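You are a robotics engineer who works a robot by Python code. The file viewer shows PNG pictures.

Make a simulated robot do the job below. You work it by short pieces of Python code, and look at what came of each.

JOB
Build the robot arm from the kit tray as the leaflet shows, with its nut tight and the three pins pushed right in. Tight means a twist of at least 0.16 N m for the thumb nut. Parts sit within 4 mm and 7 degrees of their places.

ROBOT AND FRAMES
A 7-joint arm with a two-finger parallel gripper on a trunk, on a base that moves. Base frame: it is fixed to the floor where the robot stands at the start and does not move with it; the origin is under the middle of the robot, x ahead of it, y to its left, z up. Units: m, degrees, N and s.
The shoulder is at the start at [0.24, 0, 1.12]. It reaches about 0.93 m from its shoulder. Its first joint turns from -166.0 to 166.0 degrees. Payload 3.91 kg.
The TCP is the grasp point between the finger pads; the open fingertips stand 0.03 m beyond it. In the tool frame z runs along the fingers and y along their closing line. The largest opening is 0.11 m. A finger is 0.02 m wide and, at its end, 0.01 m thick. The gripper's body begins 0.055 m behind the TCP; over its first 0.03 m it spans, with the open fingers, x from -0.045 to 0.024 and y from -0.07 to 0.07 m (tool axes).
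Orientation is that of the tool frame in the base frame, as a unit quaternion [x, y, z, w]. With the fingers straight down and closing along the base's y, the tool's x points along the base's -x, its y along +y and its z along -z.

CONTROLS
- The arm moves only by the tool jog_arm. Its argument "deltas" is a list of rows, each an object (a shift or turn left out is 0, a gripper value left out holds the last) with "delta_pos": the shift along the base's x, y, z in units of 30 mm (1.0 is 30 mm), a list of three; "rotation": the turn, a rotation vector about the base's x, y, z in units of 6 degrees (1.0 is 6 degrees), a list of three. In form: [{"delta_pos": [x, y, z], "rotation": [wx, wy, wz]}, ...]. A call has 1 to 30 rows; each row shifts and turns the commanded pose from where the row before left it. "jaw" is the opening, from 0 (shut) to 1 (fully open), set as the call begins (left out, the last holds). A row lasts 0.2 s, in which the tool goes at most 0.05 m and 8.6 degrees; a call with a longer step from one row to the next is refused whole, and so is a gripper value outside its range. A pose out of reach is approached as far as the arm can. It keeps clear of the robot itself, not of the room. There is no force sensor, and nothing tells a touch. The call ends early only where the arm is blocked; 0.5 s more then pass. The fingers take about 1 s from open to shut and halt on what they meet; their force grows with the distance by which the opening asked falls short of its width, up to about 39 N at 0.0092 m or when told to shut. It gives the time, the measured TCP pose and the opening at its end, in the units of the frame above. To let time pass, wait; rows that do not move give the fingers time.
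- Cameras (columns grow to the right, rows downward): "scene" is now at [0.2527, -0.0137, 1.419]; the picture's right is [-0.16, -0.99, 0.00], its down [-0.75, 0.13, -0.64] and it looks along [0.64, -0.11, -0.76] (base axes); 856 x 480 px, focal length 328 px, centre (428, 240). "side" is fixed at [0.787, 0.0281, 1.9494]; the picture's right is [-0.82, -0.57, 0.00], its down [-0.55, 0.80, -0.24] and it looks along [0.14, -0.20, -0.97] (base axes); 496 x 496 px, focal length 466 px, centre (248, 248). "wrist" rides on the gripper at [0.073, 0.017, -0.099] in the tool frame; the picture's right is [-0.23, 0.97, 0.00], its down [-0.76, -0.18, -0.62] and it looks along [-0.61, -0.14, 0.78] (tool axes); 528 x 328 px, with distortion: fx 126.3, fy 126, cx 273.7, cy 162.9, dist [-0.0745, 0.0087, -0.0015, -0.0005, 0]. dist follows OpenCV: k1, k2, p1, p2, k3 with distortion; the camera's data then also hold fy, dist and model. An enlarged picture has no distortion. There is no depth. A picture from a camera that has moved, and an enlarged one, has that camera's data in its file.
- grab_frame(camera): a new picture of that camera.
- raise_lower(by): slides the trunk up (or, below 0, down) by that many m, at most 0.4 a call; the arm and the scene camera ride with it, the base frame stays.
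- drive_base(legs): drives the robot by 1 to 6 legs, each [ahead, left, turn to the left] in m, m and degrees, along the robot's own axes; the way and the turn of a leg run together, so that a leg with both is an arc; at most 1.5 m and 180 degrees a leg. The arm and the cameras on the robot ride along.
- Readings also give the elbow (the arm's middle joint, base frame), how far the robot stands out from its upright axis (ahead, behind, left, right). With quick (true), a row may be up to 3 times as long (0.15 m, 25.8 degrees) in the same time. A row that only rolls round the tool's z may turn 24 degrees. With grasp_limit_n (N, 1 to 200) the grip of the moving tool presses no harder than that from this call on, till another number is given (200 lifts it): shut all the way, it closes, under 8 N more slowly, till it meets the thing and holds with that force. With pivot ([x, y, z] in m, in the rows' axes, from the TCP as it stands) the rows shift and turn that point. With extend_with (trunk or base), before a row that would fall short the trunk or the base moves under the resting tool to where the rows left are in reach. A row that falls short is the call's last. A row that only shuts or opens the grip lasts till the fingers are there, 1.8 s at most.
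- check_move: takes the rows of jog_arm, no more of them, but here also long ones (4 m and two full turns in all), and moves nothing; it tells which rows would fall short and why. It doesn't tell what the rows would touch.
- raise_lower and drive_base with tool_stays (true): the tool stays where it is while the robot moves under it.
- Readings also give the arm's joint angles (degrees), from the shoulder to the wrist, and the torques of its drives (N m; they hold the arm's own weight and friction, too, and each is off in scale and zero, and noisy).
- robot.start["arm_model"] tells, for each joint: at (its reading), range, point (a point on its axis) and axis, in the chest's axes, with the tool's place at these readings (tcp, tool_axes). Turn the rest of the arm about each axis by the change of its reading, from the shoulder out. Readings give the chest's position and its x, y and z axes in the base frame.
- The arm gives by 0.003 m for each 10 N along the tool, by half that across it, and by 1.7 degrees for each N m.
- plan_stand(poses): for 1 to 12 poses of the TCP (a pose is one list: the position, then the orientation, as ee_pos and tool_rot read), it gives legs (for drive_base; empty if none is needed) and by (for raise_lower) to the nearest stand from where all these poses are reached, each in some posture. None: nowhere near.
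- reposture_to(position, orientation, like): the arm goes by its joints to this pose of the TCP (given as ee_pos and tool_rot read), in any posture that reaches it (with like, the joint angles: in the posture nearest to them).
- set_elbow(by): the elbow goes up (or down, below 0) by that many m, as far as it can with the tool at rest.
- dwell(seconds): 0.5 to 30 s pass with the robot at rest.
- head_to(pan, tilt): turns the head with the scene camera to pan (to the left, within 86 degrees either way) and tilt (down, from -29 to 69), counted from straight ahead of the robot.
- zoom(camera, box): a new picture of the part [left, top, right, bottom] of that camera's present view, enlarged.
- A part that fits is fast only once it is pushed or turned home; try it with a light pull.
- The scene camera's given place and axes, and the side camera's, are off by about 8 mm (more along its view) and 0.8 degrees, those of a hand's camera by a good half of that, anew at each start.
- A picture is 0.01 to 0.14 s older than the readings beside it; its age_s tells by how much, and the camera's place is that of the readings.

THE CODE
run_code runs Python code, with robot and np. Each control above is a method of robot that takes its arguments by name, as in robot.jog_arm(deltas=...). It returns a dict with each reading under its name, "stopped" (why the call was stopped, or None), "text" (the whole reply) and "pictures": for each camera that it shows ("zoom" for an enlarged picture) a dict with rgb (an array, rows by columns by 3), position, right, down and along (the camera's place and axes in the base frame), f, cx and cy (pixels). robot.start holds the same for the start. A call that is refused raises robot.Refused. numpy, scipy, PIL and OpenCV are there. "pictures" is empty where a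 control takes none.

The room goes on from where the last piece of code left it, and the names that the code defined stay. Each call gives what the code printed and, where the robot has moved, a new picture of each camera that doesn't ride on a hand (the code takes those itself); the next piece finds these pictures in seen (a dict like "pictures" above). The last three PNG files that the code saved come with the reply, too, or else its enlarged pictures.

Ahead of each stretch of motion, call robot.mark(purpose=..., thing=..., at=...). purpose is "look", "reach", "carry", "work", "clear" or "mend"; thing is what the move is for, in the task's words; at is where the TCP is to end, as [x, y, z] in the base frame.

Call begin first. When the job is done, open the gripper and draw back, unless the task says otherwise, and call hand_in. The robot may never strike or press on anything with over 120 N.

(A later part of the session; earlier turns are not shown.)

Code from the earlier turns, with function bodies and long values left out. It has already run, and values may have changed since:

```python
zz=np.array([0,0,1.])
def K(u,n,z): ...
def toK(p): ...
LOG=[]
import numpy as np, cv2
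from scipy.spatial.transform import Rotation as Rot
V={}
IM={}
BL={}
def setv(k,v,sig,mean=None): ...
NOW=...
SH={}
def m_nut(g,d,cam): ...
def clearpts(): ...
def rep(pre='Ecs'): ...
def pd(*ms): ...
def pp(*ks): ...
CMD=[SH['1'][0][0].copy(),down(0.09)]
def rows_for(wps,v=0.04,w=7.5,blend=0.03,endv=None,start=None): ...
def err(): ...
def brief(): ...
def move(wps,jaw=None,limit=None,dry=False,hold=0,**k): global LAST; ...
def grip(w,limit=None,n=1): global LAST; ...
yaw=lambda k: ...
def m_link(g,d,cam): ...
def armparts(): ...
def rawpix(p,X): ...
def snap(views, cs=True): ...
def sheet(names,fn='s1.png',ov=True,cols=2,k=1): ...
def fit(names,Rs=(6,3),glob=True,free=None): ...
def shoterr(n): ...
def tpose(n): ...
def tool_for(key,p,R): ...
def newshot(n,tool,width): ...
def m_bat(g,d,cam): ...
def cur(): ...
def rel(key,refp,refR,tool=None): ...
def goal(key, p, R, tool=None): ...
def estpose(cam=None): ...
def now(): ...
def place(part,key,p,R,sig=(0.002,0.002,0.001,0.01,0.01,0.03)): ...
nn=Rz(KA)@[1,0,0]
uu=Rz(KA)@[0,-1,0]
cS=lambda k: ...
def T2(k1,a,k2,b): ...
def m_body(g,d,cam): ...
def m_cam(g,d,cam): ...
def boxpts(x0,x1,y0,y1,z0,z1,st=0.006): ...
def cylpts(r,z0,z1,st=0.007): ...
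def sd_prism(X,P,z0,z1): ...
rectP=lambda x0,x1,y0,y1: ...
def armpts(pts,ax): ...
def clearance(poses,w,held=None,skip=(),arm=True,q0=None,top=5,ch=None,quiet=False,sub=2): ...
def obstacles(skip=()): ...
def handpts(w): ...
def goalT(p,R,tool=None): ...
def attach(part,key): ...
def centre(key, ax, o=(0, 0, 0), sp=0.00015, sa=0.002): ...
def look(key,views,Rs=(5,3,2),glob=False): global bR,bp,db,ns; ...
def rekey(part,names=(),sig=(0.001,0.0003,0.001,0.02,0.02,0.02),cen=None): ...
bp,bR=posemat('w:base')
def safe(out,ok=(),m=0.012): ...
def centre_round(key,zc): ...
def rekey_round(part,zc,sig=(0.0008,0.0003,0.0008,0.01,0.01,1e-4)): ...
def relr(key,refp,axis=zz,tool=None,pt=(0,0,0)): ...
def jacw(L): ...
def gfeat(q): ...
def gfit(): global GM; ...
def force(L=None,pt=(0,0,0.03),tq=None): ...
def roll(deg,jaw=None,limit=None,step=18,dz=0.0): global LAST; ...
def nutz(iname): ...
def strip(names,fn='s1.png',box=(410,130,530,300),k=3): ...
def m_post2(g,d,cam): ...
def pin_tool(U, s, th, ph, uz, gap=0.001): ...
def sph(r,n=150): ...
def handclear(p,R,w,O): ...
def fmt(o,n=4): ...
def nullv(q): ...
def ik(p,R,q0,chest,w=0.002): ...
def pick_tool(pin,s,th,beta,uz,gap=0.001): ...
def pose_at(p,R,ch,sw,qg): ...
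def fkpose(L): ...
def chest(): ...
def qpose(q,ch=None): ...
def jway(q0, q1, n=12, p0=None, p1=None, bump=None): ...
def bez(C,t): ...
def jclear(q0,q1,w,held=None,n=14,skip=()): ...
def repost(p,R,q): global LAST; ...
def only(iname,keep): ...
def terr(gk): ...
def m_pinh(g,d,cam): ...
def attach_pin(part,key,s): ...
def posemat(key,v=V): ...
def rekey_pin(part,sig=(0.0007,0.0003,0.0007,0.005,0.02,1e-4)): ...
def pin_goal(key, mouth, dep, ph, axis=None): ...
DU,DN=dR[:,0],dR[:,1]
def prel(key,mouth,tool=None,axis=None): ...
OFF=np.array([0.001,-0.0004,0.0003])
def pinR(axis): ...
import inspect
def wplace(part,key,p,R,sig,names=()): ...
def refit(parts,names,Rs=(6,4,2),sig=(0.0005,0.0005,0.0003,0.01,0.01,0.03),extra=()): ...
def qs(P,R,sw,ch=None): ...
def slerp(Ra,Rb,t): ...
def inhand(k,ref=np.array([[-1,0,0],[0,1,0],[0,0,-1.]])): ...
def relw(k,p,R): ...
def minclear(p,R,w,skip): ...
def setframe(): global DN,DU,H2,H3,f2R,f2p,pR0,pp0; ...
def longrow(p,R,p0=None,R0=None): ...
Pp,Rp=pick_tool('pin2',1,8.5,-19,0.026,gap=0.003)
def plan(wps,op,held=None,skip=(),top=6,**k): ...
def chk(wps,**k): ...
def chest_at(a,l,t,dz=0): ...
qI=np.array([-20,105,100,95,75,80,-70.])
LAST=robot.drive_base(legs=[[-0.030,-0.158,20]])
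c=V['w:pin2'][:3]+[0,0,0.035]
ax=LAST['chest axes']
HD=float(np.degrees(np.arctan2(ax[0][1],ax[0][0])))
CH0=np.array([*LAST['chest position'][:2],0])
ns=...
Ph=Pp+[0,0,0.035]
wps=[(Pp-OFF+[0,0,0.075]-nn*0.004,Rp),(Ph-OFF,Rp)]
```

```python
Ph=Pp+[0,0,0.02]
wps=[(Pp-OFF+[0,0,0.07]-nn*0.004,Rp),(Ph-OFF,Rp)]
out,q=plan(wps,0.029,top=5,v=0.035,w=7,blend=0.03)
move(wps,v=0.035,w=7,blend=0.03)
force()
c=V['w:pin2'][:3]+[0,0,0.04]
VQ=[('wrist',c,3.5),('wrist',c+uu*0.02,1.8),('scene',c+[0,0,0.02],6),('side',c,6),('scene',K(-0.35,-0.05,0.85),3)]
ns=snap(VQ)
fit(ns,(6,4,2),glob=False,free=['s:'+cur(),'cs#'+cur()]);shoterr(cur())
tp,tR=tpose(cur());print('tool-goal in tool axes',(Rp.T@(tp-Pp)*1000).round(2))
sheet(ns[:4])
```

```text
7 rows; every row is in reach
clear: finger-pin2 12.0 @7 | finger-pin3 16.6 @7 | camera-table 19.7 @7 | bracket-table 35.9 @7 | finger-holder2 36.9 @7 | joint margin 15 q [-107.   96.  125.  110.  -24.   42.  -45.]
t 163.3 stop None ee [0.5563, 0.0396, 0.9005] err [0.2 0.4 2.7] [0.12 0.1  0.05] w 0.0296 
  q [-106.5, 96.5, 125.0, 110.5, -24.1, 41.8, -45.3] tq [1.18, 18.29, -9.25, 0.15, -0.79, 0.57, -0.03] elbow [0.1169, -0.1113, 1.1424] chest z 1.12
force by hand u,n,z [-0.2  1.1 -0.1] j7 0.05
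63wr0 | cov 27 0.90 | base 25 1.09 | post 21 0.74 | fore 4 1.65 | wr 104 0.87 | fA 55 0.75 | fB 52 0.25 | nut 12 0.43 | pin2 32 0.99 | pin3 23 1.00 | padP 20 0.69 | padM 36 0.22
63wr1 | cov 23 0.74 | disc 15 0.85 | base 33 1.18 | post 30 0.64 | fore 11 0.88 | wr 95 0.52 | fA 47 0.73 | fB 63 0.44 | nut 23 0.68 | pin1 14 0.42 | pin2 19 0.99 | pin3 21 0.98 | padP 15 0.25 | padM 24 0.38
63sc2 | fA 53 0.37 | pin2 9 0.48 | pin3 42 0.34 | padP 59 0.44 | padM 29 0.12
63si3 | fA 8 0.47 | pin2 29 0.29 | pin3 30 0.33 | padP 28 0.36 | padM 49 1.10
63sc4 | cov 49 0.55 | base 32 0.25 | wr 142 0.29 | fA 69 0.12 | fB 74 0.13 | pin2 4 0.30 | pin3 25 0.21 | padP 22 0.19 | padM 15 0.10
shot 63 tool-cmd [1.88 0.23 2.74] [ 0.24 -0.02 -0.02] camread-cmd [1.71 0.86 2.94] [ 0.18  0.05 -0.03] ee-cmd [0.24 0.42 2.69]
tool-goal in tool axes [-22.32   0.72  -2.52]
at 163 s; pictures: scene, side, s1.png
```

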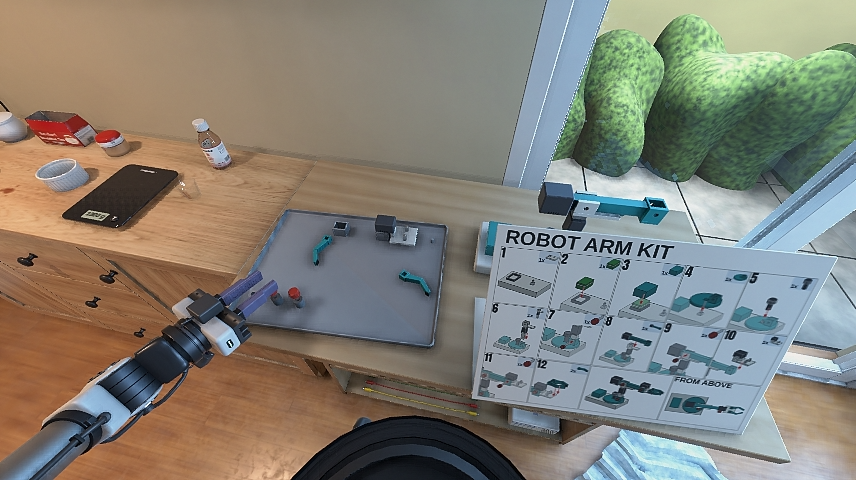

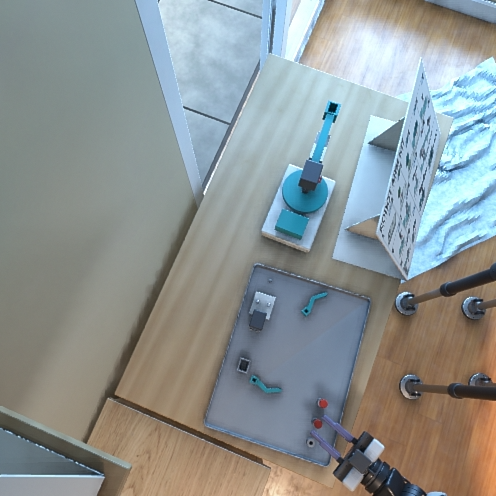

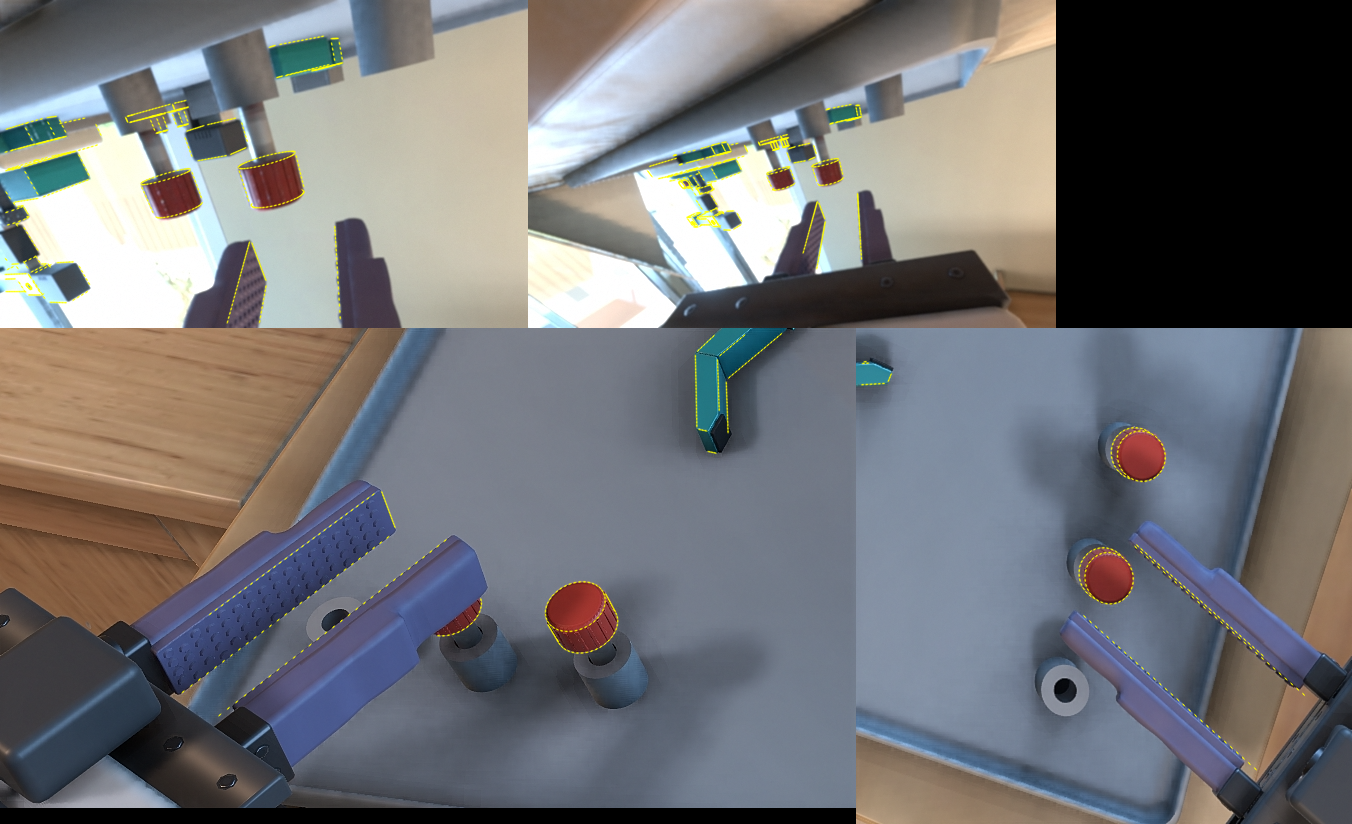

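```python
g=goalT(Pp+Rp[:,2]*0.0005,Rp);print((g[0]-CMD[0])*1000)
out,q=plan([g],0.029,top=5,v=0.012,w=3)
move([g],v=0.012,w=3)
ns=snap(VQ)
for k in ns[:2]: only(k,['pin2','pin3','padP','padM'])
fit(ns,(4,2),glob=False,free=['s:'+cur(),'cs#'+cur()]);shoterr(cur())
tp,tR=tpose(cur());e=Rp.T@(tp-Pp);print('tool-goal in tool axes',(e*1000).round(2))
assert abs(e[0])<0.0018 and abs(e[1])<0.002 and -0.0015<e[2]<0.003
grip(0.0,limit=30)
force()
```

```text
[ -0.3843  -0.6839 -22.5169]
4 rows; every row is in reach
clear: finger-pin2 4.9 @4 | finger-pin3 11.3 @4 | finger-holder2 14.7 @4 | camera-table 16.3 @2 | finger-holder1 17.8 @4 | joint margin 20 q [-106.   94.  127.  108.  -23.   42.  -44.]
t 164.4 stop None ee [0.5563, 0.039, 0.8769] err [0.6 0.5 1.6] [ 0.44  0.08 -0.06] w 0.0296 
  q [-105.5, 94.5, 127.2, 108.6, -24.2, 42.4, -43.0] tq [0.85, 18.01, -8.94, -0.09, -0.66, 0.59, -0.1] elbow [0.1213, -0.1078, 1.1255] chest z 1.1202
64wr0 | pin2 44 0.28 | pin3 25 0.38 | padP 26 0.68 | padM 51 0.35
64wr1 | pin2 23 0.43 | pin3 13 0.49 | padP 15 0.29 | padM 23 0.42
64sc2 | fA 53 0.44 | pin2 22 0.49 | pin3 43 0.40 | padP 58 0.48 | padM 29 0.35
64si3 | fA 8 0.46 | pin2 29 0.34 | pin3 30 0.29 | padP 26 0.40 | padM 46 0.88
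64sc4 | cov 51 0.53 | base 32 0.28 | wr 141 0.27 | fA 69 0.15 | fB 74 0.12 | pin2 16 0.30 | pin3 25 0.25 | padP 27 0.21 | padM 15 0.18
shot 64 tool-cmd [1.15 0.62 2.21] [ 0.41 -0.   -0.03] camread-cmd [1.25 1.08 3.13] [ 0.41  0.   -0.04] ee-cmd [0.63 0.5  1.61]
tool-goal in tool axes [ 0.64  0.31 -0.17]
t 165.4 stop None ee [0.5562, 0.0391, 0.8768] err [0.5 0.6 1.5] [ 0.12 -0.07  0.13] w 0.0168 
  q [-105.5, 94.5, 127.3, 108.5, -24.3, 42.6, -43.2] tq [0.94, 17.24, -8.96, -0.21, -0.81, 0.81, -0.1] elbow [0.1209, -0.1089, 1.1245] chest z 1.1202
force by hand u,n,z [-0.6  0.3  0.5] j7 -0.02
at 165 s; pictures: scene, side, 730_zoom.png, 732_zoom.png, 733_zoom.png
```

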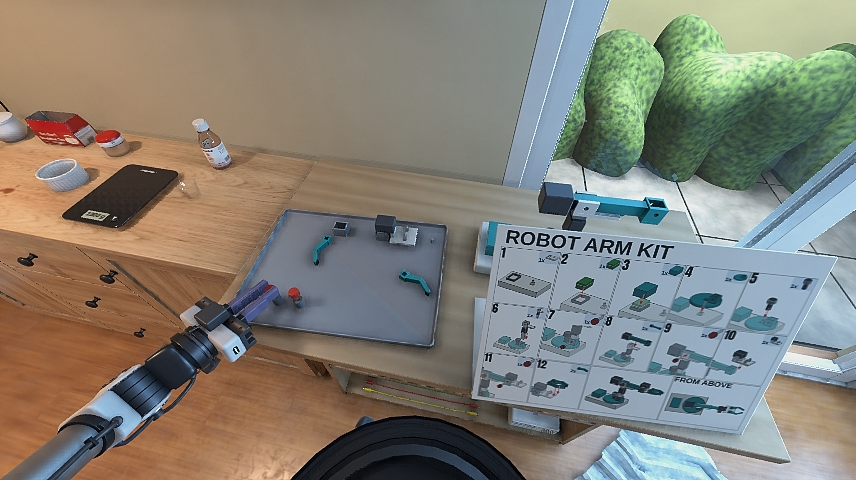

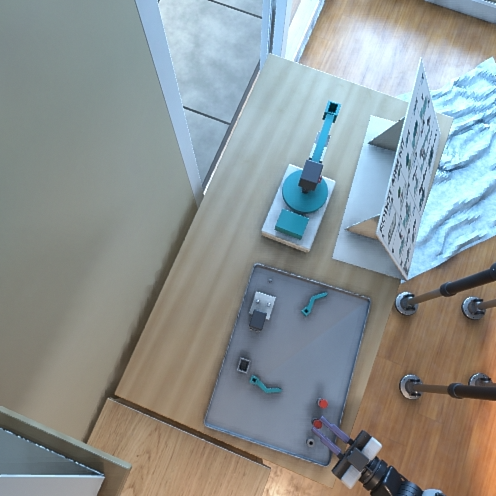

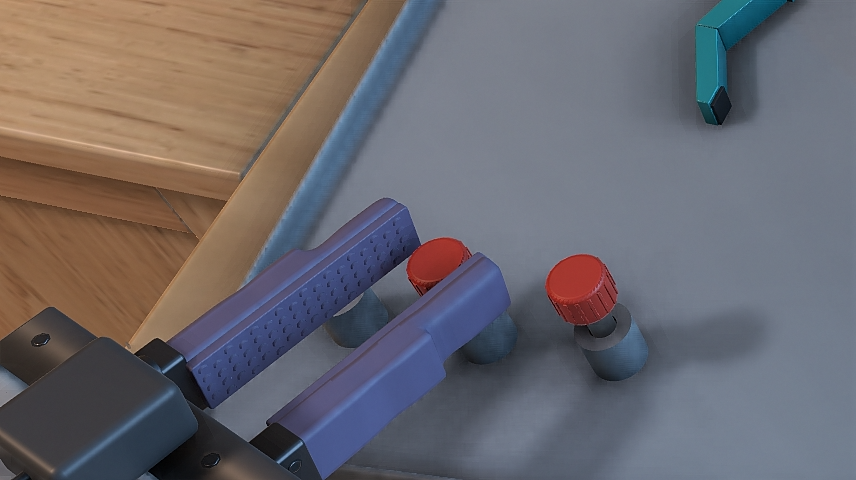

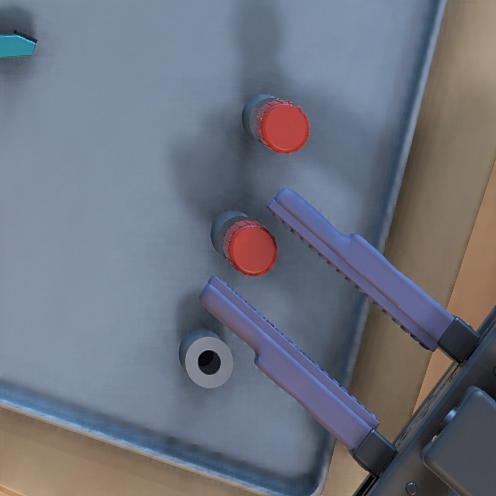

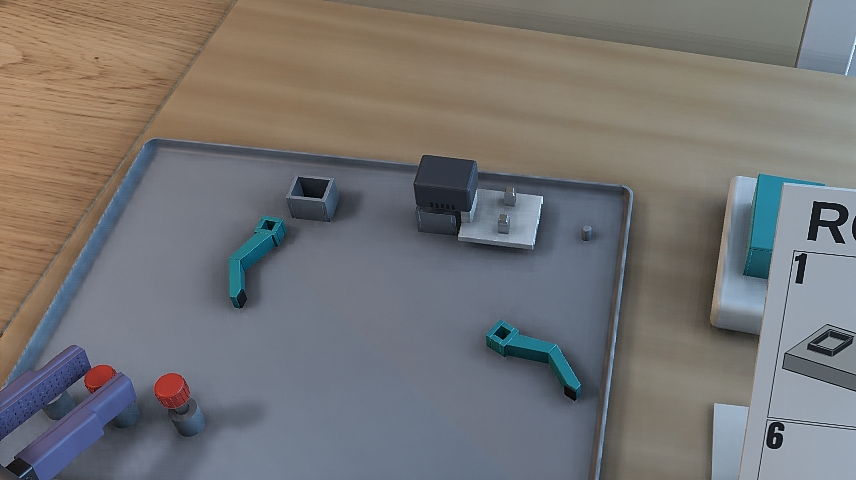

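```python
k2='t:pin2';attach_pin('pin2',k2,1);centre_round(k2,0.042)
ns=snap(VQ)
for k in ns[:2]: only(k,['pin2','pin3','padP','padM'])
fit(ns,(4,2),glob=False,free=['s:'+cur(),'cs#'+cur(),k2]);shoterr(cur());print(V[k2]*1000)
setframe()
PH2=-3
pre=pin_goal(k2,H2,0.041,PH2);print(toK(pre[0]),(bR.T@pre[1]).round(3))
p0,R0=CMD[0].copy(),CMD[1].copy()
up=(p0+[0,0,0.05],R0)
_,qu=clearance([tuple(CMD),up],0.017,quiet=True)
A_=(pre[0]-uu*0.17+nn*0.015+[0,0,0.085],pre[1]);qA=pose_at(*A_,chest(),62,qI);print(qu.round(),qA.round())
ws=jway(qu,qA,n=10,p0=up,p1=A_,bump=(0,0,0.04))
wps=[up]+ws+[(pre[0]-OFF-uu*0.03+nn*0.003+[0,0,0.05],pre[1]),(pre[0]-OFF,pre[1])]
for p,R in wps:print(toK(p).round(3),end='')
out,q=plan(wps,0.017,held='pin2',skip=('pin2',),top=12,v=0.042,w=7.8,blend=0.015)
```

```text
[0.0486 0.     0.0318] [-0.9892 -0.0026 -0.1463]
65wr0 | pin2 43 0.44 | pin3 29 0.38 | padP 26 0.42 | padM 46 0.33
65wr1 | pin2 22 0.51 | pin3 17 0.45 | padP 15 0.15 | padM 22 0.27
65sc2 | fA 52 0.40 | pin2 14 0.42 | pin3 43 0.36 | padP 54 0.52 | padM 28 0.28
65si3 | fA 8 0.46 | pin2 30 0.46 | pin3 30 0.38 | padP 27 0.34 | padM 47 0.71
65sc4 | cov 50 0.55 | base 32 0.32 | wr 141 0.27 | fA 69 0.14 | fB 74 0.10 | pin2 9 0.55 | pin3 25 0.25 | padP 26 0.25 | padM 15 0.15
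shot 65 tool-cmd [1.08 0.61 2.01] [ 0.04 -0.1   0.04] camread-cmd [0.88 0.82 2.59] [ 0.07 -0.1   0.01] ee-cmd [0.53 0.6  1.51]
[-0.6534 -0.0587  0.0209 -2.6153  5.2182  0.    ]
[ 0.038  -0.0714  1.0254] [[-0.042  0.997 -0.059]
 [ 0.989  0.05   0.138]
 [ 0.141 -0.052 -0.989]]
[-107.  100.  124.  113.  -26.   42.  -46.] [-38. 126.  83. 111.  63.  81. -57.]
[-0.517 -0.24   0.925][-0.472 -0.201  0.964][-0.425 -0.173  0.995][-0.378 -0.153  1.019][-0.336 -0.139  1.036][-0.299 -0.128  1.048][-0.266 -0.117  1.057][-0.236 -0.104  1.065][-0.206 -0.089  1.075][-0.172 -0.072  1.089][-0.132 -0.056  1.11 ][ 0.007 -0.069  1.075][ 0.037 -0.072  1.025]29 rows; every row is in reach
clear: held-holder2 -9.4 @0.5 | held-tray -2.0 @0 | held-table 3.1 @0 | held-post 4.8 @28.5 | held-fore 10.8 @27.5 | finger-holder2 14.1 @0 | finger-pin3 16.2 @0 | camera-table 16.6 @0 | finger-holder1 19.3 @0 | bump-leaflet 20.7 @29 | finger-holder3 21.3 @0 | rail-tray 21.5 @0 | joint margin 1 q [ -9. 111.  88. 110.  78.  86. -83.]
at 165 s; pictures: scene, side, 740_zoom.png, 742_zoom.png, 743_zoom.png
```

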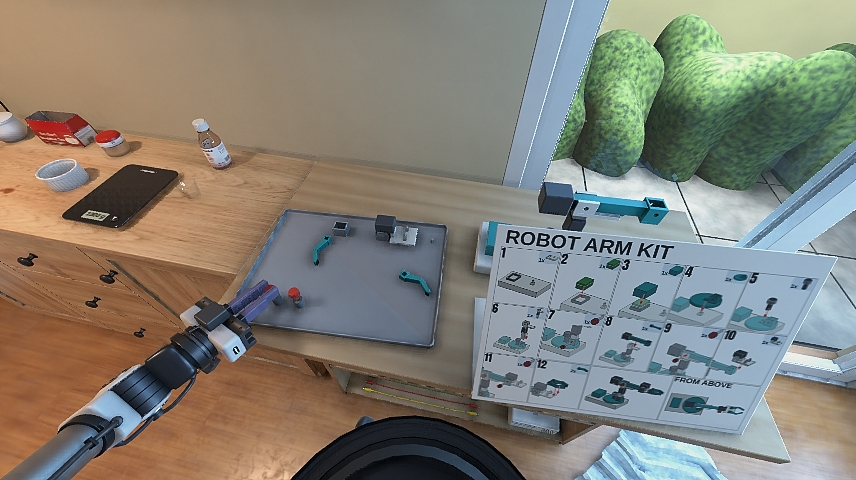

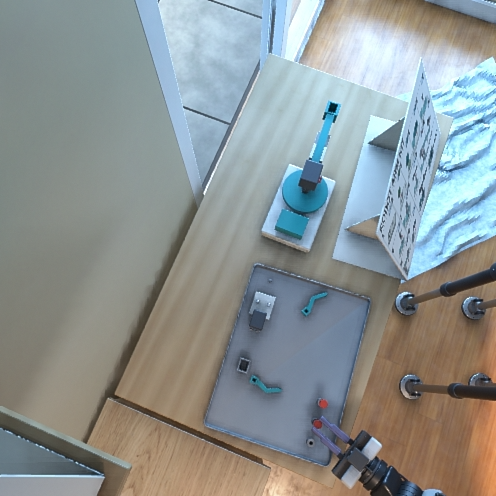

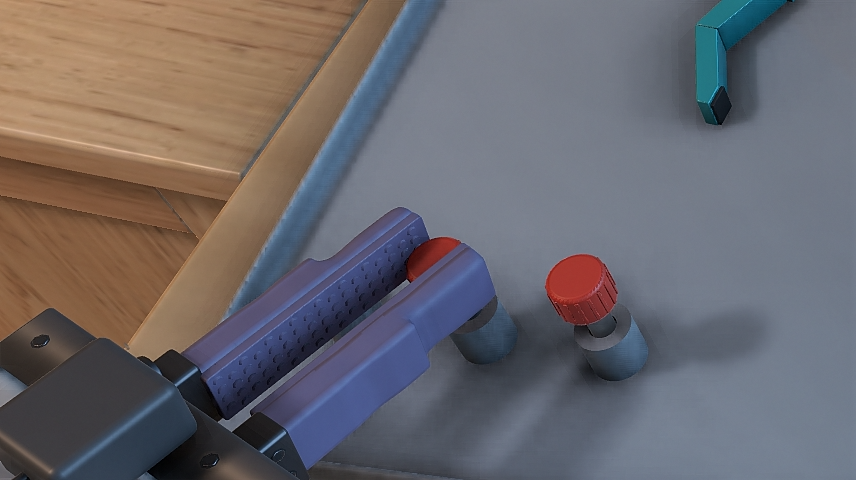

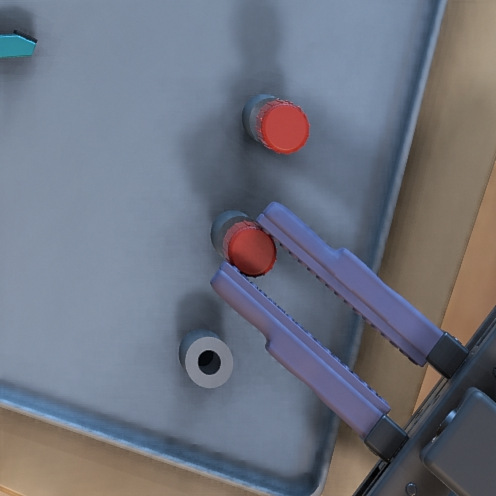

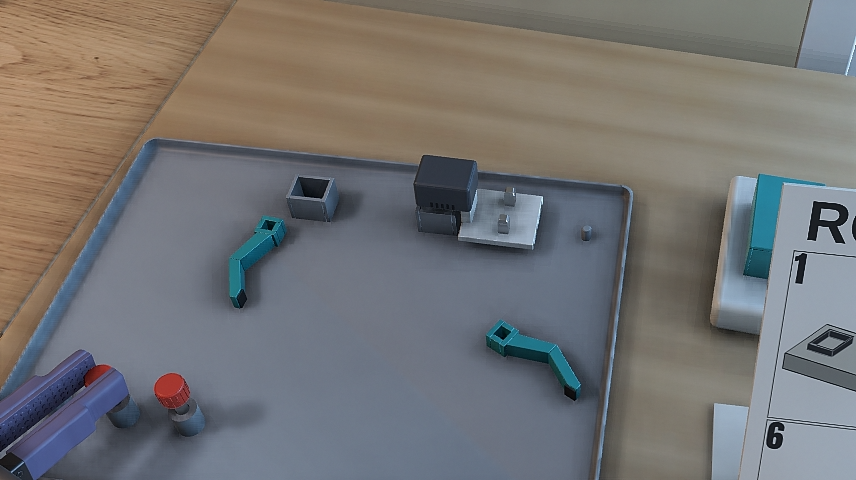

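```python
robot.mark(purpose='carry',thing='pin 2',at=[float(x) for x in pre[0]])
move([(p0+[0,0,0.045],R0)],v=0.018)
force()
tp,tR=now();a,A=posemat(k2);c=tp+tR@(a+A[:,2]*0.025)
ns=snap([('wrist',c,3.5),('scene',c,6),('side',c,6),('scene',K(-0.35,-0.05,0.85),3)])
only(ns[0],['pin2','pin3','padP','padM'])
for n_ in IM:
    if n_.startswith('65'): IM[n_]['skip']=list(set(IM[n_].get('skip',[]))|{'pin2'});BL.pop((n_,'pin2'),None)
fit(ns,(4,2),glob=False,free=['s:'+cur(),'cs#'+cur(),k2]);shoterr(cur());print(V[k2]*1000)
sheet(ns[:3])
pre=pin_goal(k2,H2,0.0415,PH2)
p0,R0=CMD[0].copy(),CMD[1].copy();qu=np.array(LAST['joint angles'])
A_=(pre[0]-uu*0.17+nn*0.018+[0,0,0.062],pre[1]);qA=pose_at(*A_,chest(),64,qI)
ws=jway(qu,qA,n=10,p0=(p0,R0),p1=A_,bump=(0,0,0.05))
wps=ws+[(pre[0]-OFF-uu*0.025+nn*0.001+[0,0,0.045],pre[1]),(pre[0]-OFF,pre[1])]
out,q=plan(wps,0.017,held='pin2',skip=('pin2',),top=12,v=0.042,w=7.8,blend=0.015)
```

```text
t 166.7 stop None ee [0.5565, 0.0354, 0.9216] err [ 0.8 -3.1  1.3] [ 0.01 -0.15 -0.1 ] w 0.0168 
  q [-107.5, 99.4, 123.7, 112.7, -25.9, 42.0, -46.2] tq [0.66, 17.26, -9.22, -0.68, -0.72, 0.77, -0.1] elbow [0.1141, -0.1196, 1.16] chest z 1.1202
force by hand u,n,z [-1.1 -0.5  0.5] j7 -0.02
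66wr0 | pin2 49 0.55 | pin3 26 0.39 | padP 22 0.51 | padM 37 0.43
66sc1 | fA 67 0.23 | pin2 18 0.30 | pin3 42 0.41 | padP 55 0.28 | padM 30 0.82
66si2 | fA 4 0.56 | pin2 30 0.48 | pin3 31 0.32 | padP 27 0.46 | padM 48 0.93
66sc3 | cov 49 0.53 | base 32 0.32 | wr 141 0.27 | fA 69 0.12 | fB 74 0.10 | pin2 9 0.30 | pin3 25 0.27 | padP 18 0.68 | padM 12 0.51
shot 66 tool-cmd [ 0.42 -2.12  2.43] [ 0.02 -0.16 -0.07] camread-cmd [ 0.27 -2.07  3.11] [ 0.03 -0.17 -0.09] ee-cmd [ 0.83 -3.1   1.31]
[-0.5146 -0.1254 -0.132  -3.3874  0.7292  0.    ]
28 rows; every row is in reach
clear: held-post 5.7 @27.5 | held-fore 9.4 @26.5 | bump-leaflet 19.5 @28 | held-pin3 20.1 @1.5 | held-holder2 20.8 @0 | finger-fore 36.6 @24.5 | held-holder3 37.1 @1 | finger-pin3 37.4 @0 | camera-table 37.4 @0 | held-holder1 39.1 @0 | rail-leaflet 41.3 @28 | camera-tray 41.5 @1 | joint margin 2 q [ -9. 111.  88. 110.  78.  86. -83.]
at 167 s; pictures: scene, side, s1.png
```

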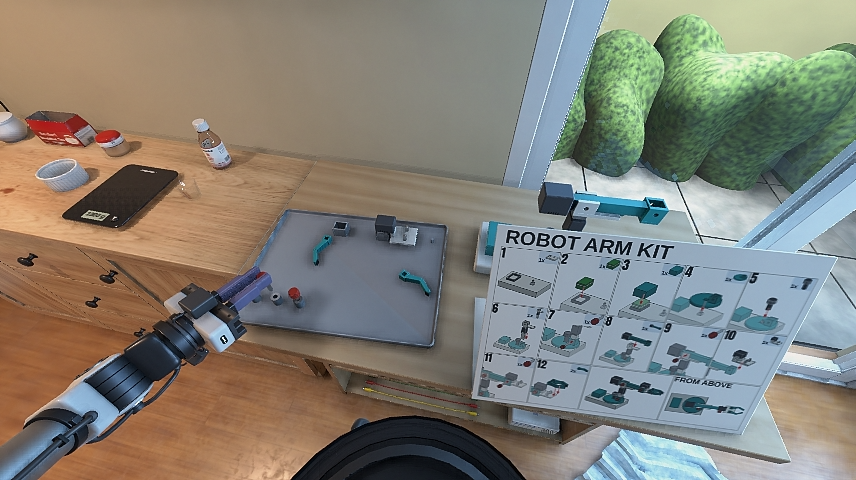

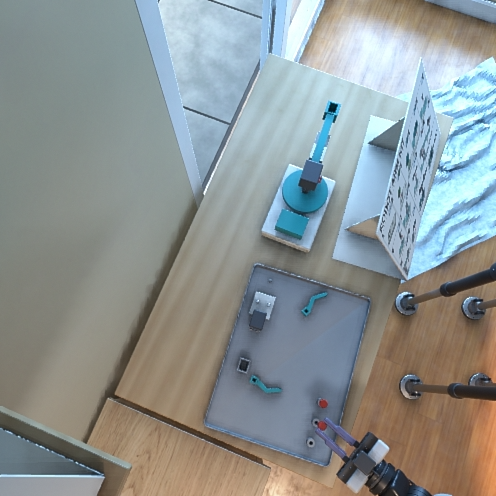

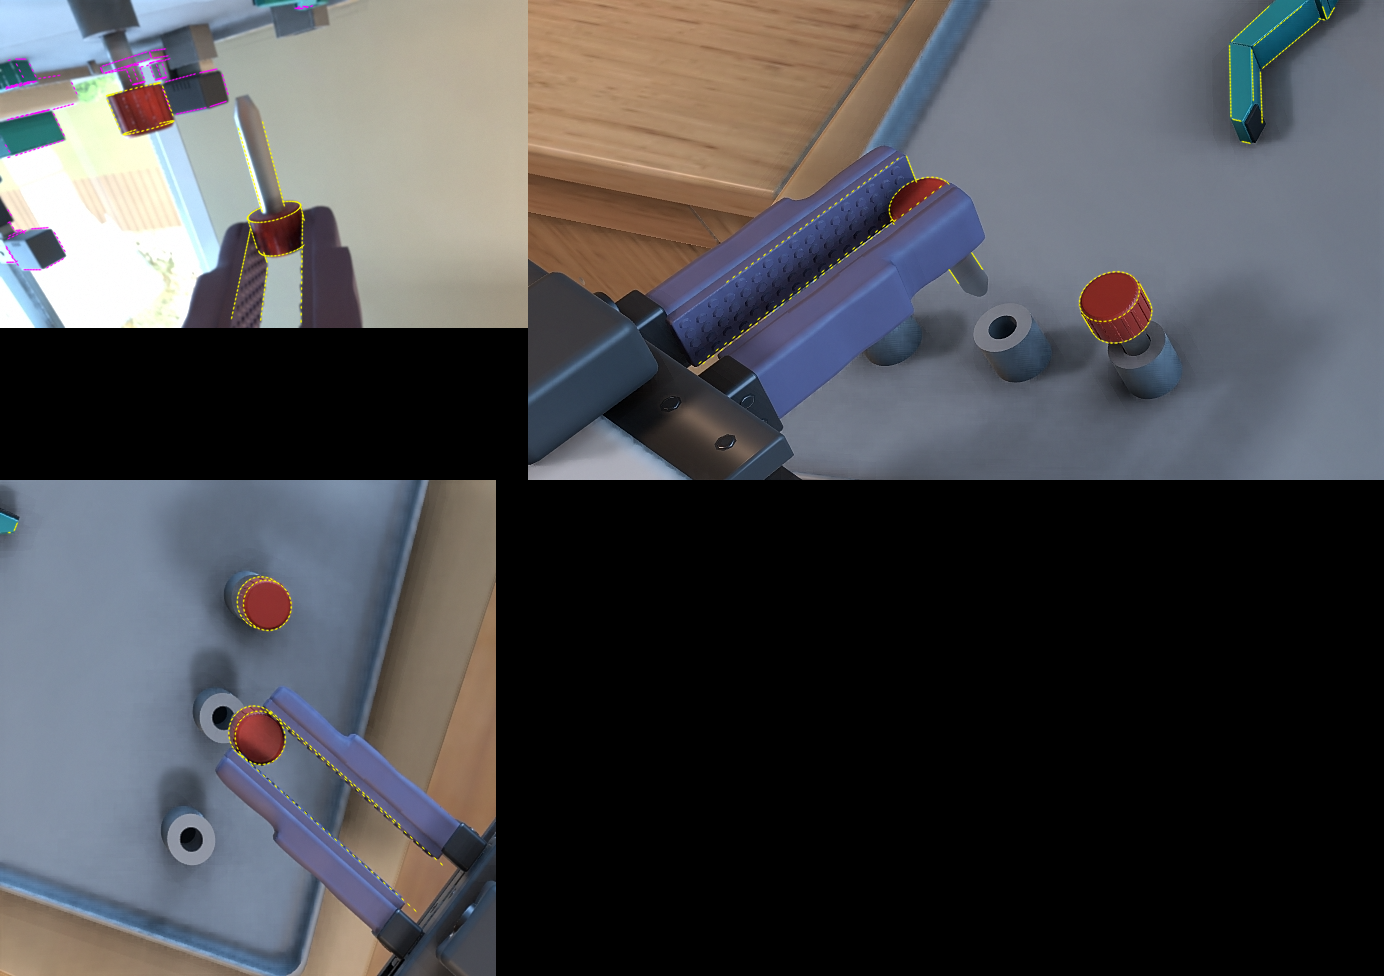

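```python
pre=pin_goal(k2,H2,0.0435,PH2)
wps=ws+[(pre[0]-OFF-uu*0.006+nn*0.002+[0,0,0.048],pre[1]),(pre[0]-OFF,pre[1])]
out,q=plan(wps,0.017,held='pin2',skip=('pin2',),top=6,v=0.042,w=7.8,blend=0.015)
safe(out,m=0.007)
move(wps,v=0.042,w=7.8,blend=0.015)
force()
V2=[('wrist',H2-DN*0.02,3.5),('wrist',H2,1.8),('scene',H2+DU*0.02,6),('side',H2+DU*0.02,6)]
ns=snap(V2)
for k in ns[:2]: only(k,['pin2','fore','post','padP','padM','disc'])
fit(ns,(6,4,2),glob=False,free=['s:'+cur(),'cs#'+cur(),k2]);shoterr(cur());print(V[k2]*1000)
prel(k2,H2)
sheet(ns,k=1.3)
```

```text
28 rows; every row is in reach
clear: held-post 7.6 @27.5 | held-fore 13.8 @27.5 | bump-leaflet 17.6 @28 | held-pin3 20.2 @1.5 | held-holder2 20.8 @0 | held-holder3 37.1 @1 | joint margin 2 q [ -9. 111.  88. 111.  78.  86. -84.]
t 172.9 stop None ee [0.8394, -0.4679, 1.0257] err [-0.1 -1.9  0.7] [-0.08 -0.16  0.06] w 0.0168 
  q [-9.1, 108.9, 86.7, 110.7, 79.9, 88.4, -84.2] tq [0.59, 17.87, -10.07, -2.74, 0.11, -0.06, -0.03] elbow [0.649, -0.1637, 1.2385] chest z 1.1205
force by hand u,n,z [-0.6 -0.5  1.4] j7 0.05
67wr0 | disc 50 0.51 | post 57 0.83 | fore 63 0.53 | pin2 53 0.73 | padP 16 0.37 | padM 22 1.45
67wr1 | disc 25 0.65 | post 13 0.56 | fore 94 0.43 | pin2 23 0.57 | padP 15 0.30 | padM 22 0.59
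67sc2 | post 44 0.53 | fore 88 0.18 | pin2 11 0.31 | padP 18 0.24 | padM 17 0.51
67si3 | disc 23 0.10 | base 24 0.36 | post 176 0.33 | fore 213 0.33 | nut 8 0.34 | pin1 20 0.35 | pin2 37 0.18 | padP 5 0.55 | padM 7 0.80
shot 67 tool-cmd [ 0.42 -2.03  0.01] [-0.03 -0.05  0.02] camread-cmd [ 0.54 -1.68  1.11] [-0.04 -0.11  0.09] ee-cmd [-0.07 -1.91  0.66]
[ 0.5979 -0.1944 -0.0812 -3.6494 -9.6305 -0.    ]
tip u,n,z [ 1.74 -8.34 -1.37] head [  3.72 -44.4   -1.01] axis u,z deg [-3.15 -0.56]
at 173 s; pictures: scene, side, s1.png
```

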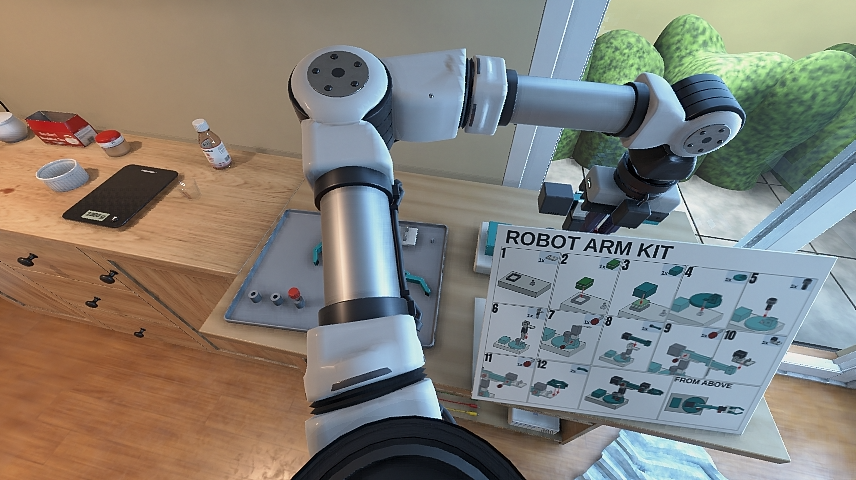

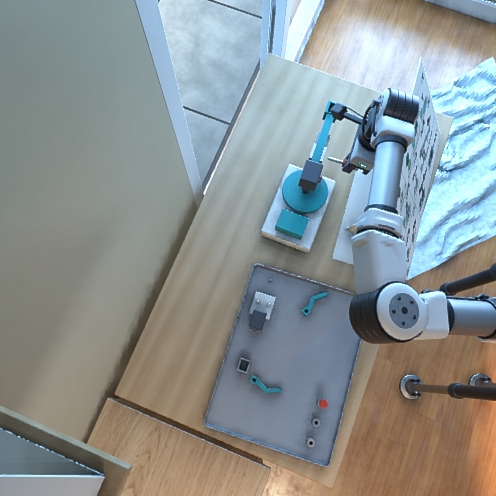

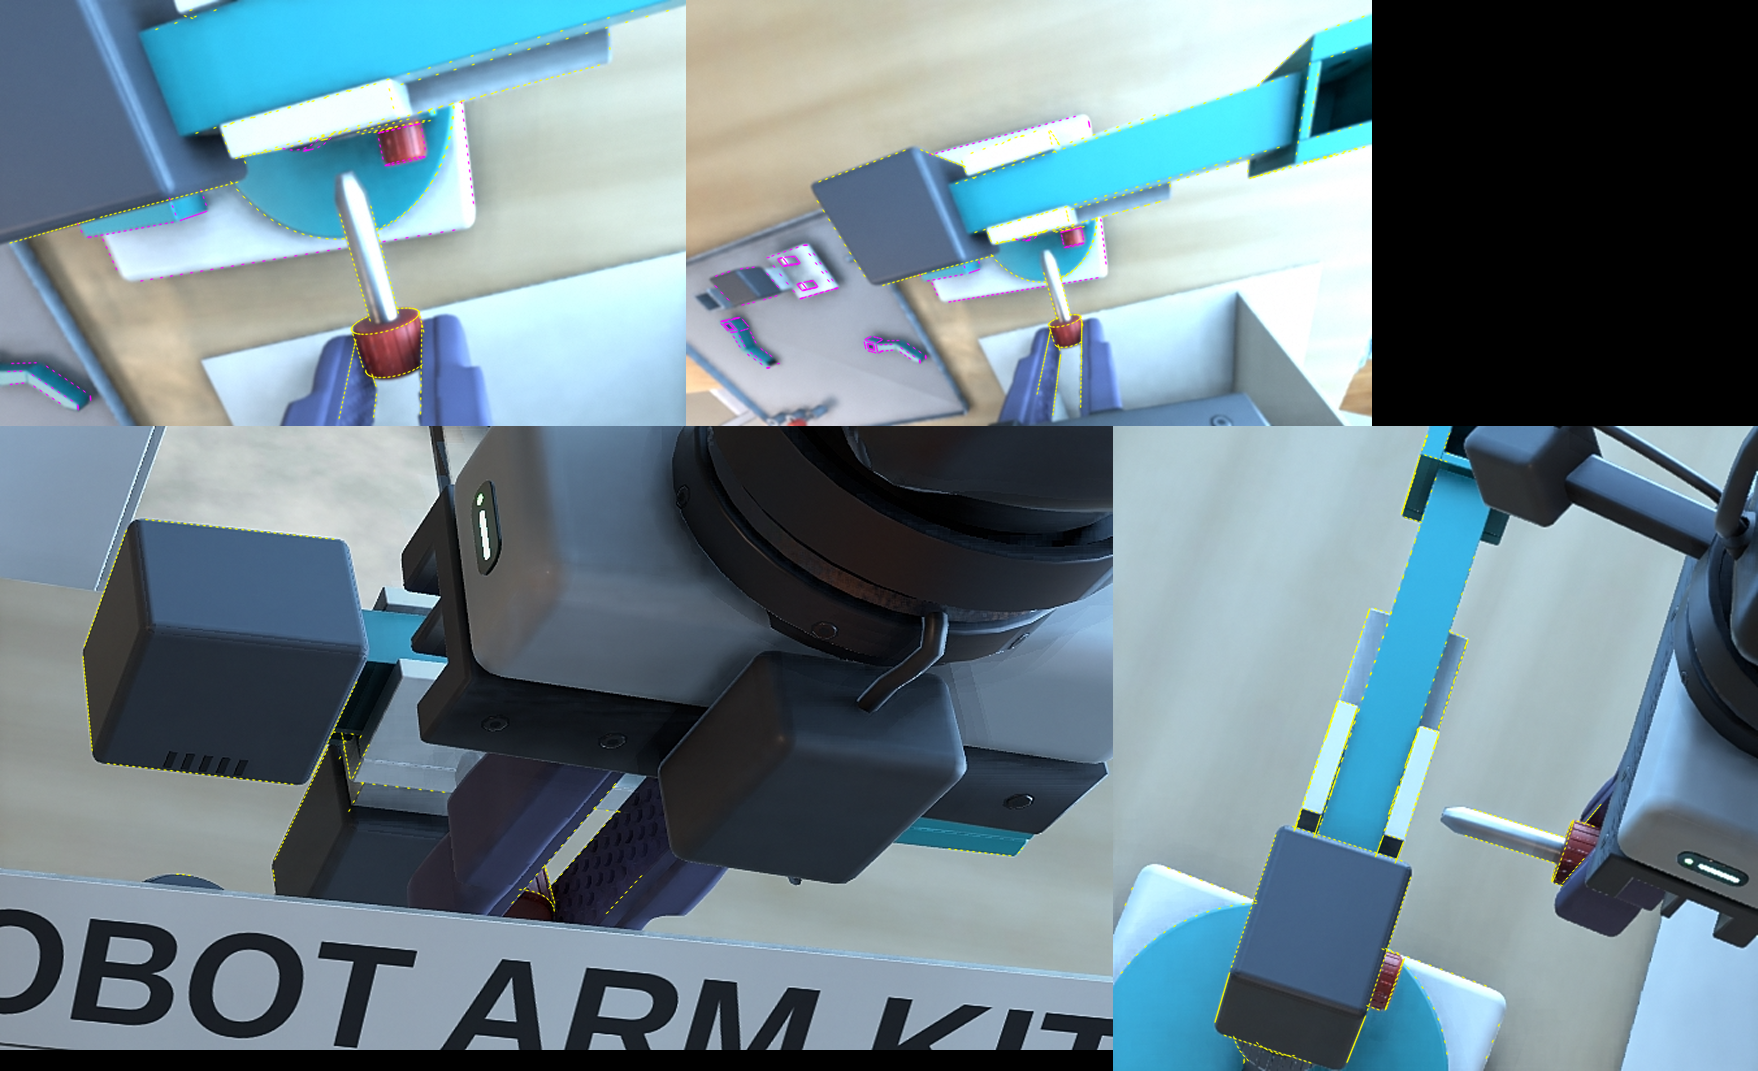

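```python
dR=np.c_[DU,DN,zz]
n66=[k for k in IM if k.startswith('66')]
fit(n66+ns,(3,2),glob=False,free=['s:66','cs#66','s:'+cur(),'cs#'+cur(),k2]);shoterr(cur());print(V[k2]*1000)
prel(k2,H2)
g1=goalT(*pin_goal(k2,H2,0.039,PH2));g2=goalT(*pin_goal(k2,H2,0.027,PH2))
print((dR.T@(g1[0]-CMD[0])*1000).round(2),(dR.T@(g2[0]-CMD[0])*1000).round(2))
out,q=plan([g1,g2],0.017,skip=('pin2',),top=4,v=0.004,w=2,blend=0.002)
robot.mark(purpose='work',thing='pin 2',at=[float(x) for x in pin_goal(k2,H2,0,PH2)[0]])
move([g1,g2],v=0.004,w=2,blend=0.002)
force()
ns=snap(V2)
for k in ns[:2]: only(k,['pin2','fore','post','padP','padM','disc'])
refit(['post','fore'],ns);setframe();dR=np.c_[DU,DN,zz]
prel(k2,H2)
sheet(ns,ov=False,k=1.0)
```

```text
66wr0 | pin2 51 0.51 | pin3 25 0.46 | padP 22 0.51 | padM 37 0.43
66sc1 | fA 66 0.27 | pin2 17 0.89 | pin3 42 0.41 | padP 55 0.24 | padM 30 0.94
66si2 | fA 4 0.56 | pin2 30 0.80 | pin3 31 0.32 | padP 27 0.51 | padM 47 0.93
66sc3 | cov 50 0.57 | base 32 0.29 | wr 141 0.28 | fA 69 0.10 | fB 74 0.09 | pin2 9 0.53 | pin3 25 0.26 | padP 18 0.64 | padM 12 0.57
67wr0 | disc 49 0.47 | post 57 0.89 | fore 63 0.56 | pin2 51 0.50 | padP 16 0.37 | padM 22 1.45
67wr1 | disc 25 0.71 | post 14 0.64 | fore 94 0.43 | pin2 23 0.41 | padP 15 0.30 | padM 22 0.59
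67sc2 | post 44 0.56 | fore 88 0.16 | pin2 12 0.43 | padP 19 0.14 | padM 17 0.62
67si3 | disc 23 0.10 | base 24 0.36 | post 176 0.33 | fore 213 0.33 | nut 8 0.34 | pin1 20 0.35 | pin2 37 0.40 | padP 5 0.45 | padM 7 0.71
shot 67 tool-cmd [ 0.41 -1.95 -0.16] [-0.04 -0.06  0.02] camread-cmd [ 0.54 -1.68  1.11] [-0.04 -0.11  0.09] ee-cmd [-0.07 -1.91  0.66]
[-0.1799 -0.2325 -0.0672 -4.3019  2.6115 -0.    ]
tip u,n,z [ 1.22 -8.42 -0.75] head [  1.26 -44.53  -0.85] axis u,z deg [-0.06  0.16]
[-1.25  5.6   0.89] [-1.25 17.6   0.89]
5 rows; every row is in reach
clear: bump-leaflet 17.6 @0 | finger-fore 26.5 @5 | finger-post 29.1 @5 | rail-leaflet 39.3 @0 | joint margin 16 q [ -9. 107.  86. 108.  81.  90. -81.]
t 174.2 stop None ee [0.8563, -0.4605, 1.0258] err [ 0.2 -0.5 -0.1] [-0.12 -0.22  0.13] w 0.0168 
  q [-8.7, 108.6, 87.2, 107.4, 80.0, 88.7, -81.2] tq [0.51, 18.91, -10.53, -2.72, 0.57, -0.18, -0.11] elbow [0.6516, -0.165, 1.2355] chest z 1.1204
force by hand u,n,z [0.5 0.7 2. ] j7 -0.03
68wr0 | disc 29 0.57 | post 14 0.63 | fore 32 1.17 | pin2 49 0.55 | padP 24 0.26 | padM 42 1.20
68wr1 | disc 21 0.34 | post 8 0.81 | fore 50 1.01 | pin2 24 0.42 | padP 15 0.21 | padM 20 0.38
68sc2 | post 43 1.15 | fore 95 0.55 | pin2 20 0.46 | padP 36 0.62 | padM 25 0.61
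68si3 | disc 23 0.35 | base 23 0.34 | post 103 0.78 | fore 129 0.68 | nut 8 0.46 | pin1 20 0.74 | pin2 35 0.26 | padM 4 0.57
shot 68 tool-cmd [ 0.86 -0.53  1.01] [-0.15 -0.04  0.15] camread-cmd [ 0.31 -0.12  1.18] [-0.12 -0.03  0.15] ee-cmd [ 0.22 -0.46 -0.14]
w:post_68 [ 0.9137 -0.4448  0.8648] [  0.03  -0.32 -72.99]
w:fore_68 [ 0.9137 -0.444   0.982 ] [ -0.58  -0.49 -73.7 ]
tip u,n,z [-1.03  9.22  1.24] head [ -1.81 -26.89   1.27] axis u,z deg [ 1.24 -0.05]
at 174 s; pictures: scene, side, s1.png
```

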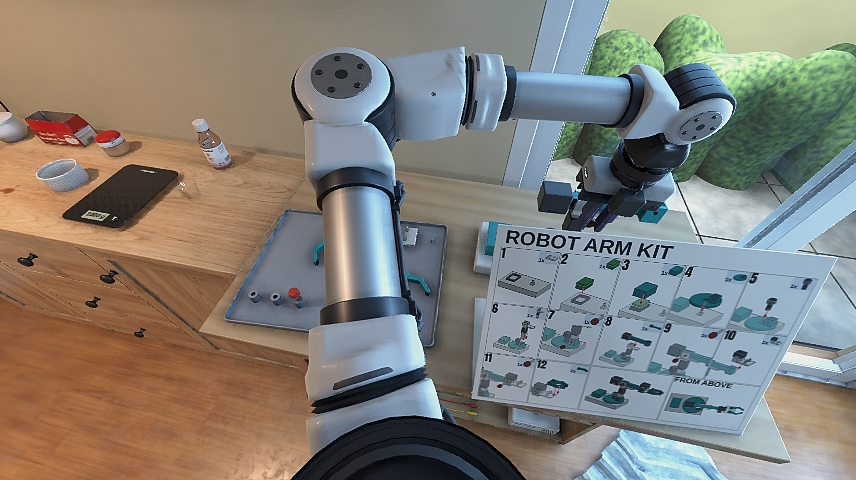

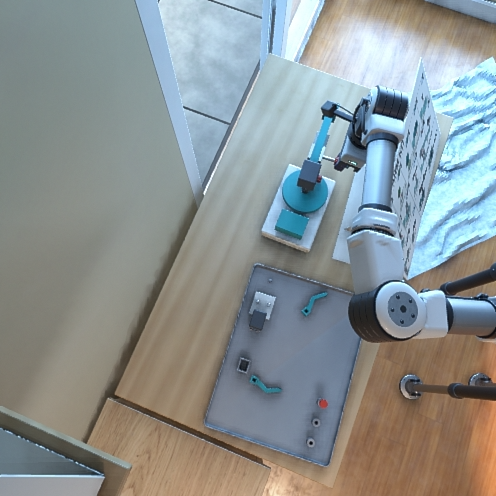

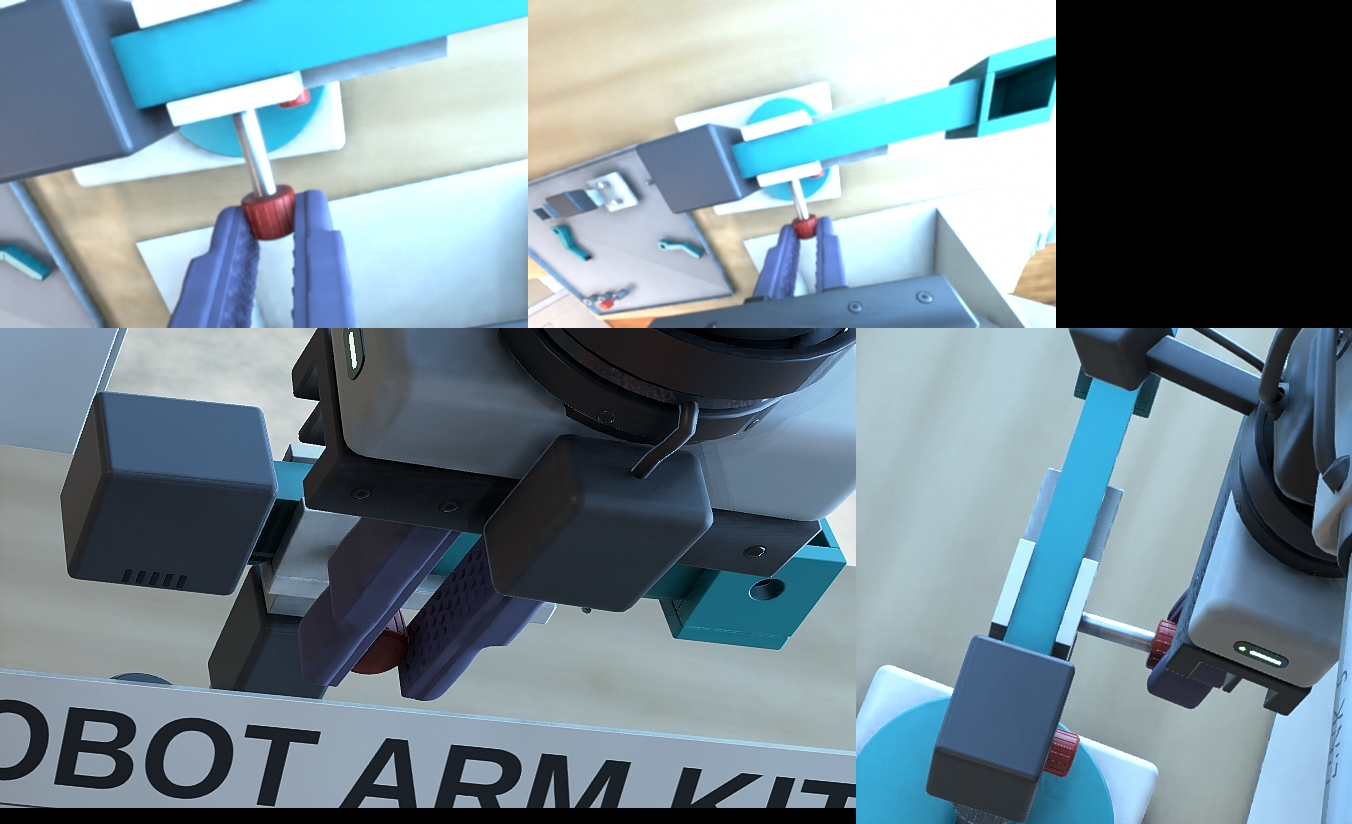

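```python
def loosen(key,sig):
    setv(key,V[key].copy(),sig)
loosen(NOW['fore'][1],(0.003,0.003,0.001,0.03,0.03,0.05));loosen(NOW['post'][1],(0.001,0.001,0.0005,0.03,0.03,0.05))
for k in ns[:2]: only(k,['pin2','fore','post','padP','padM','base'])
fr=['s:'+cur(),'cs#'+cur(),NOW['fore'][1],NOW['post'][1]]
fit(ns,(14,10,6,4,2),glob=False,free=fr);shoterr(cur());pp(fr[2]);pp(fr[3])
setframe();dR=np.c_[DU,DN,zz];print(toK(H2))
prel(k2,H2)
sheet(ns,k=1.3)
```

```text
68wr0 | base 29 0.21 | post 17 0.68 | fore 63 0.43 | pin2 51 0.61 | padP 24 0.26 | padM 42 1.20
68wr1 | base 10 0.40 | post 5 0.96 | fore 64 0.35 | pin2 24 0.42 | padP 15 0.21 | padM 20 0.38
68sc2 | post 59 0.22 | fore 128 0.20 | pin2 20 0.64 | padP 36 0.80 | padM 25 0.47
68si3 | disc 23 0.35 | base 23 0.34 | post 172 0.35 | fore 159 0.32 | nut 8 0.46 | pin1 22 0.75 | pin2 36 0.39 | padM 4 0.09
shot 68 tool-cmd [ 1.11 -0.52  0.95] [-0.12 -0.06  0.16] camread-cmd [ 0.31 -0.12  1.18] [-0.12 -0.03  0.15] ee-cmd [ 0.22 -0.46 -0.14]
w:fore_68 [ 0.9149 -0.4436  0.9823] [ -1.33  -0.53 -74.62]
w:post_68 [ 0.9132 -0.4448  0.8653] [ -1.08  -0.5  -74.74]
[ 0.0326 -0.0112  1.0021]
tip u,n,z [-0.2   7.22  0.48] head [  0.13 -28.89   0.49] axis u,z deg [-0.52 -0.02]
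at 174 s; pictures: s1.png
```

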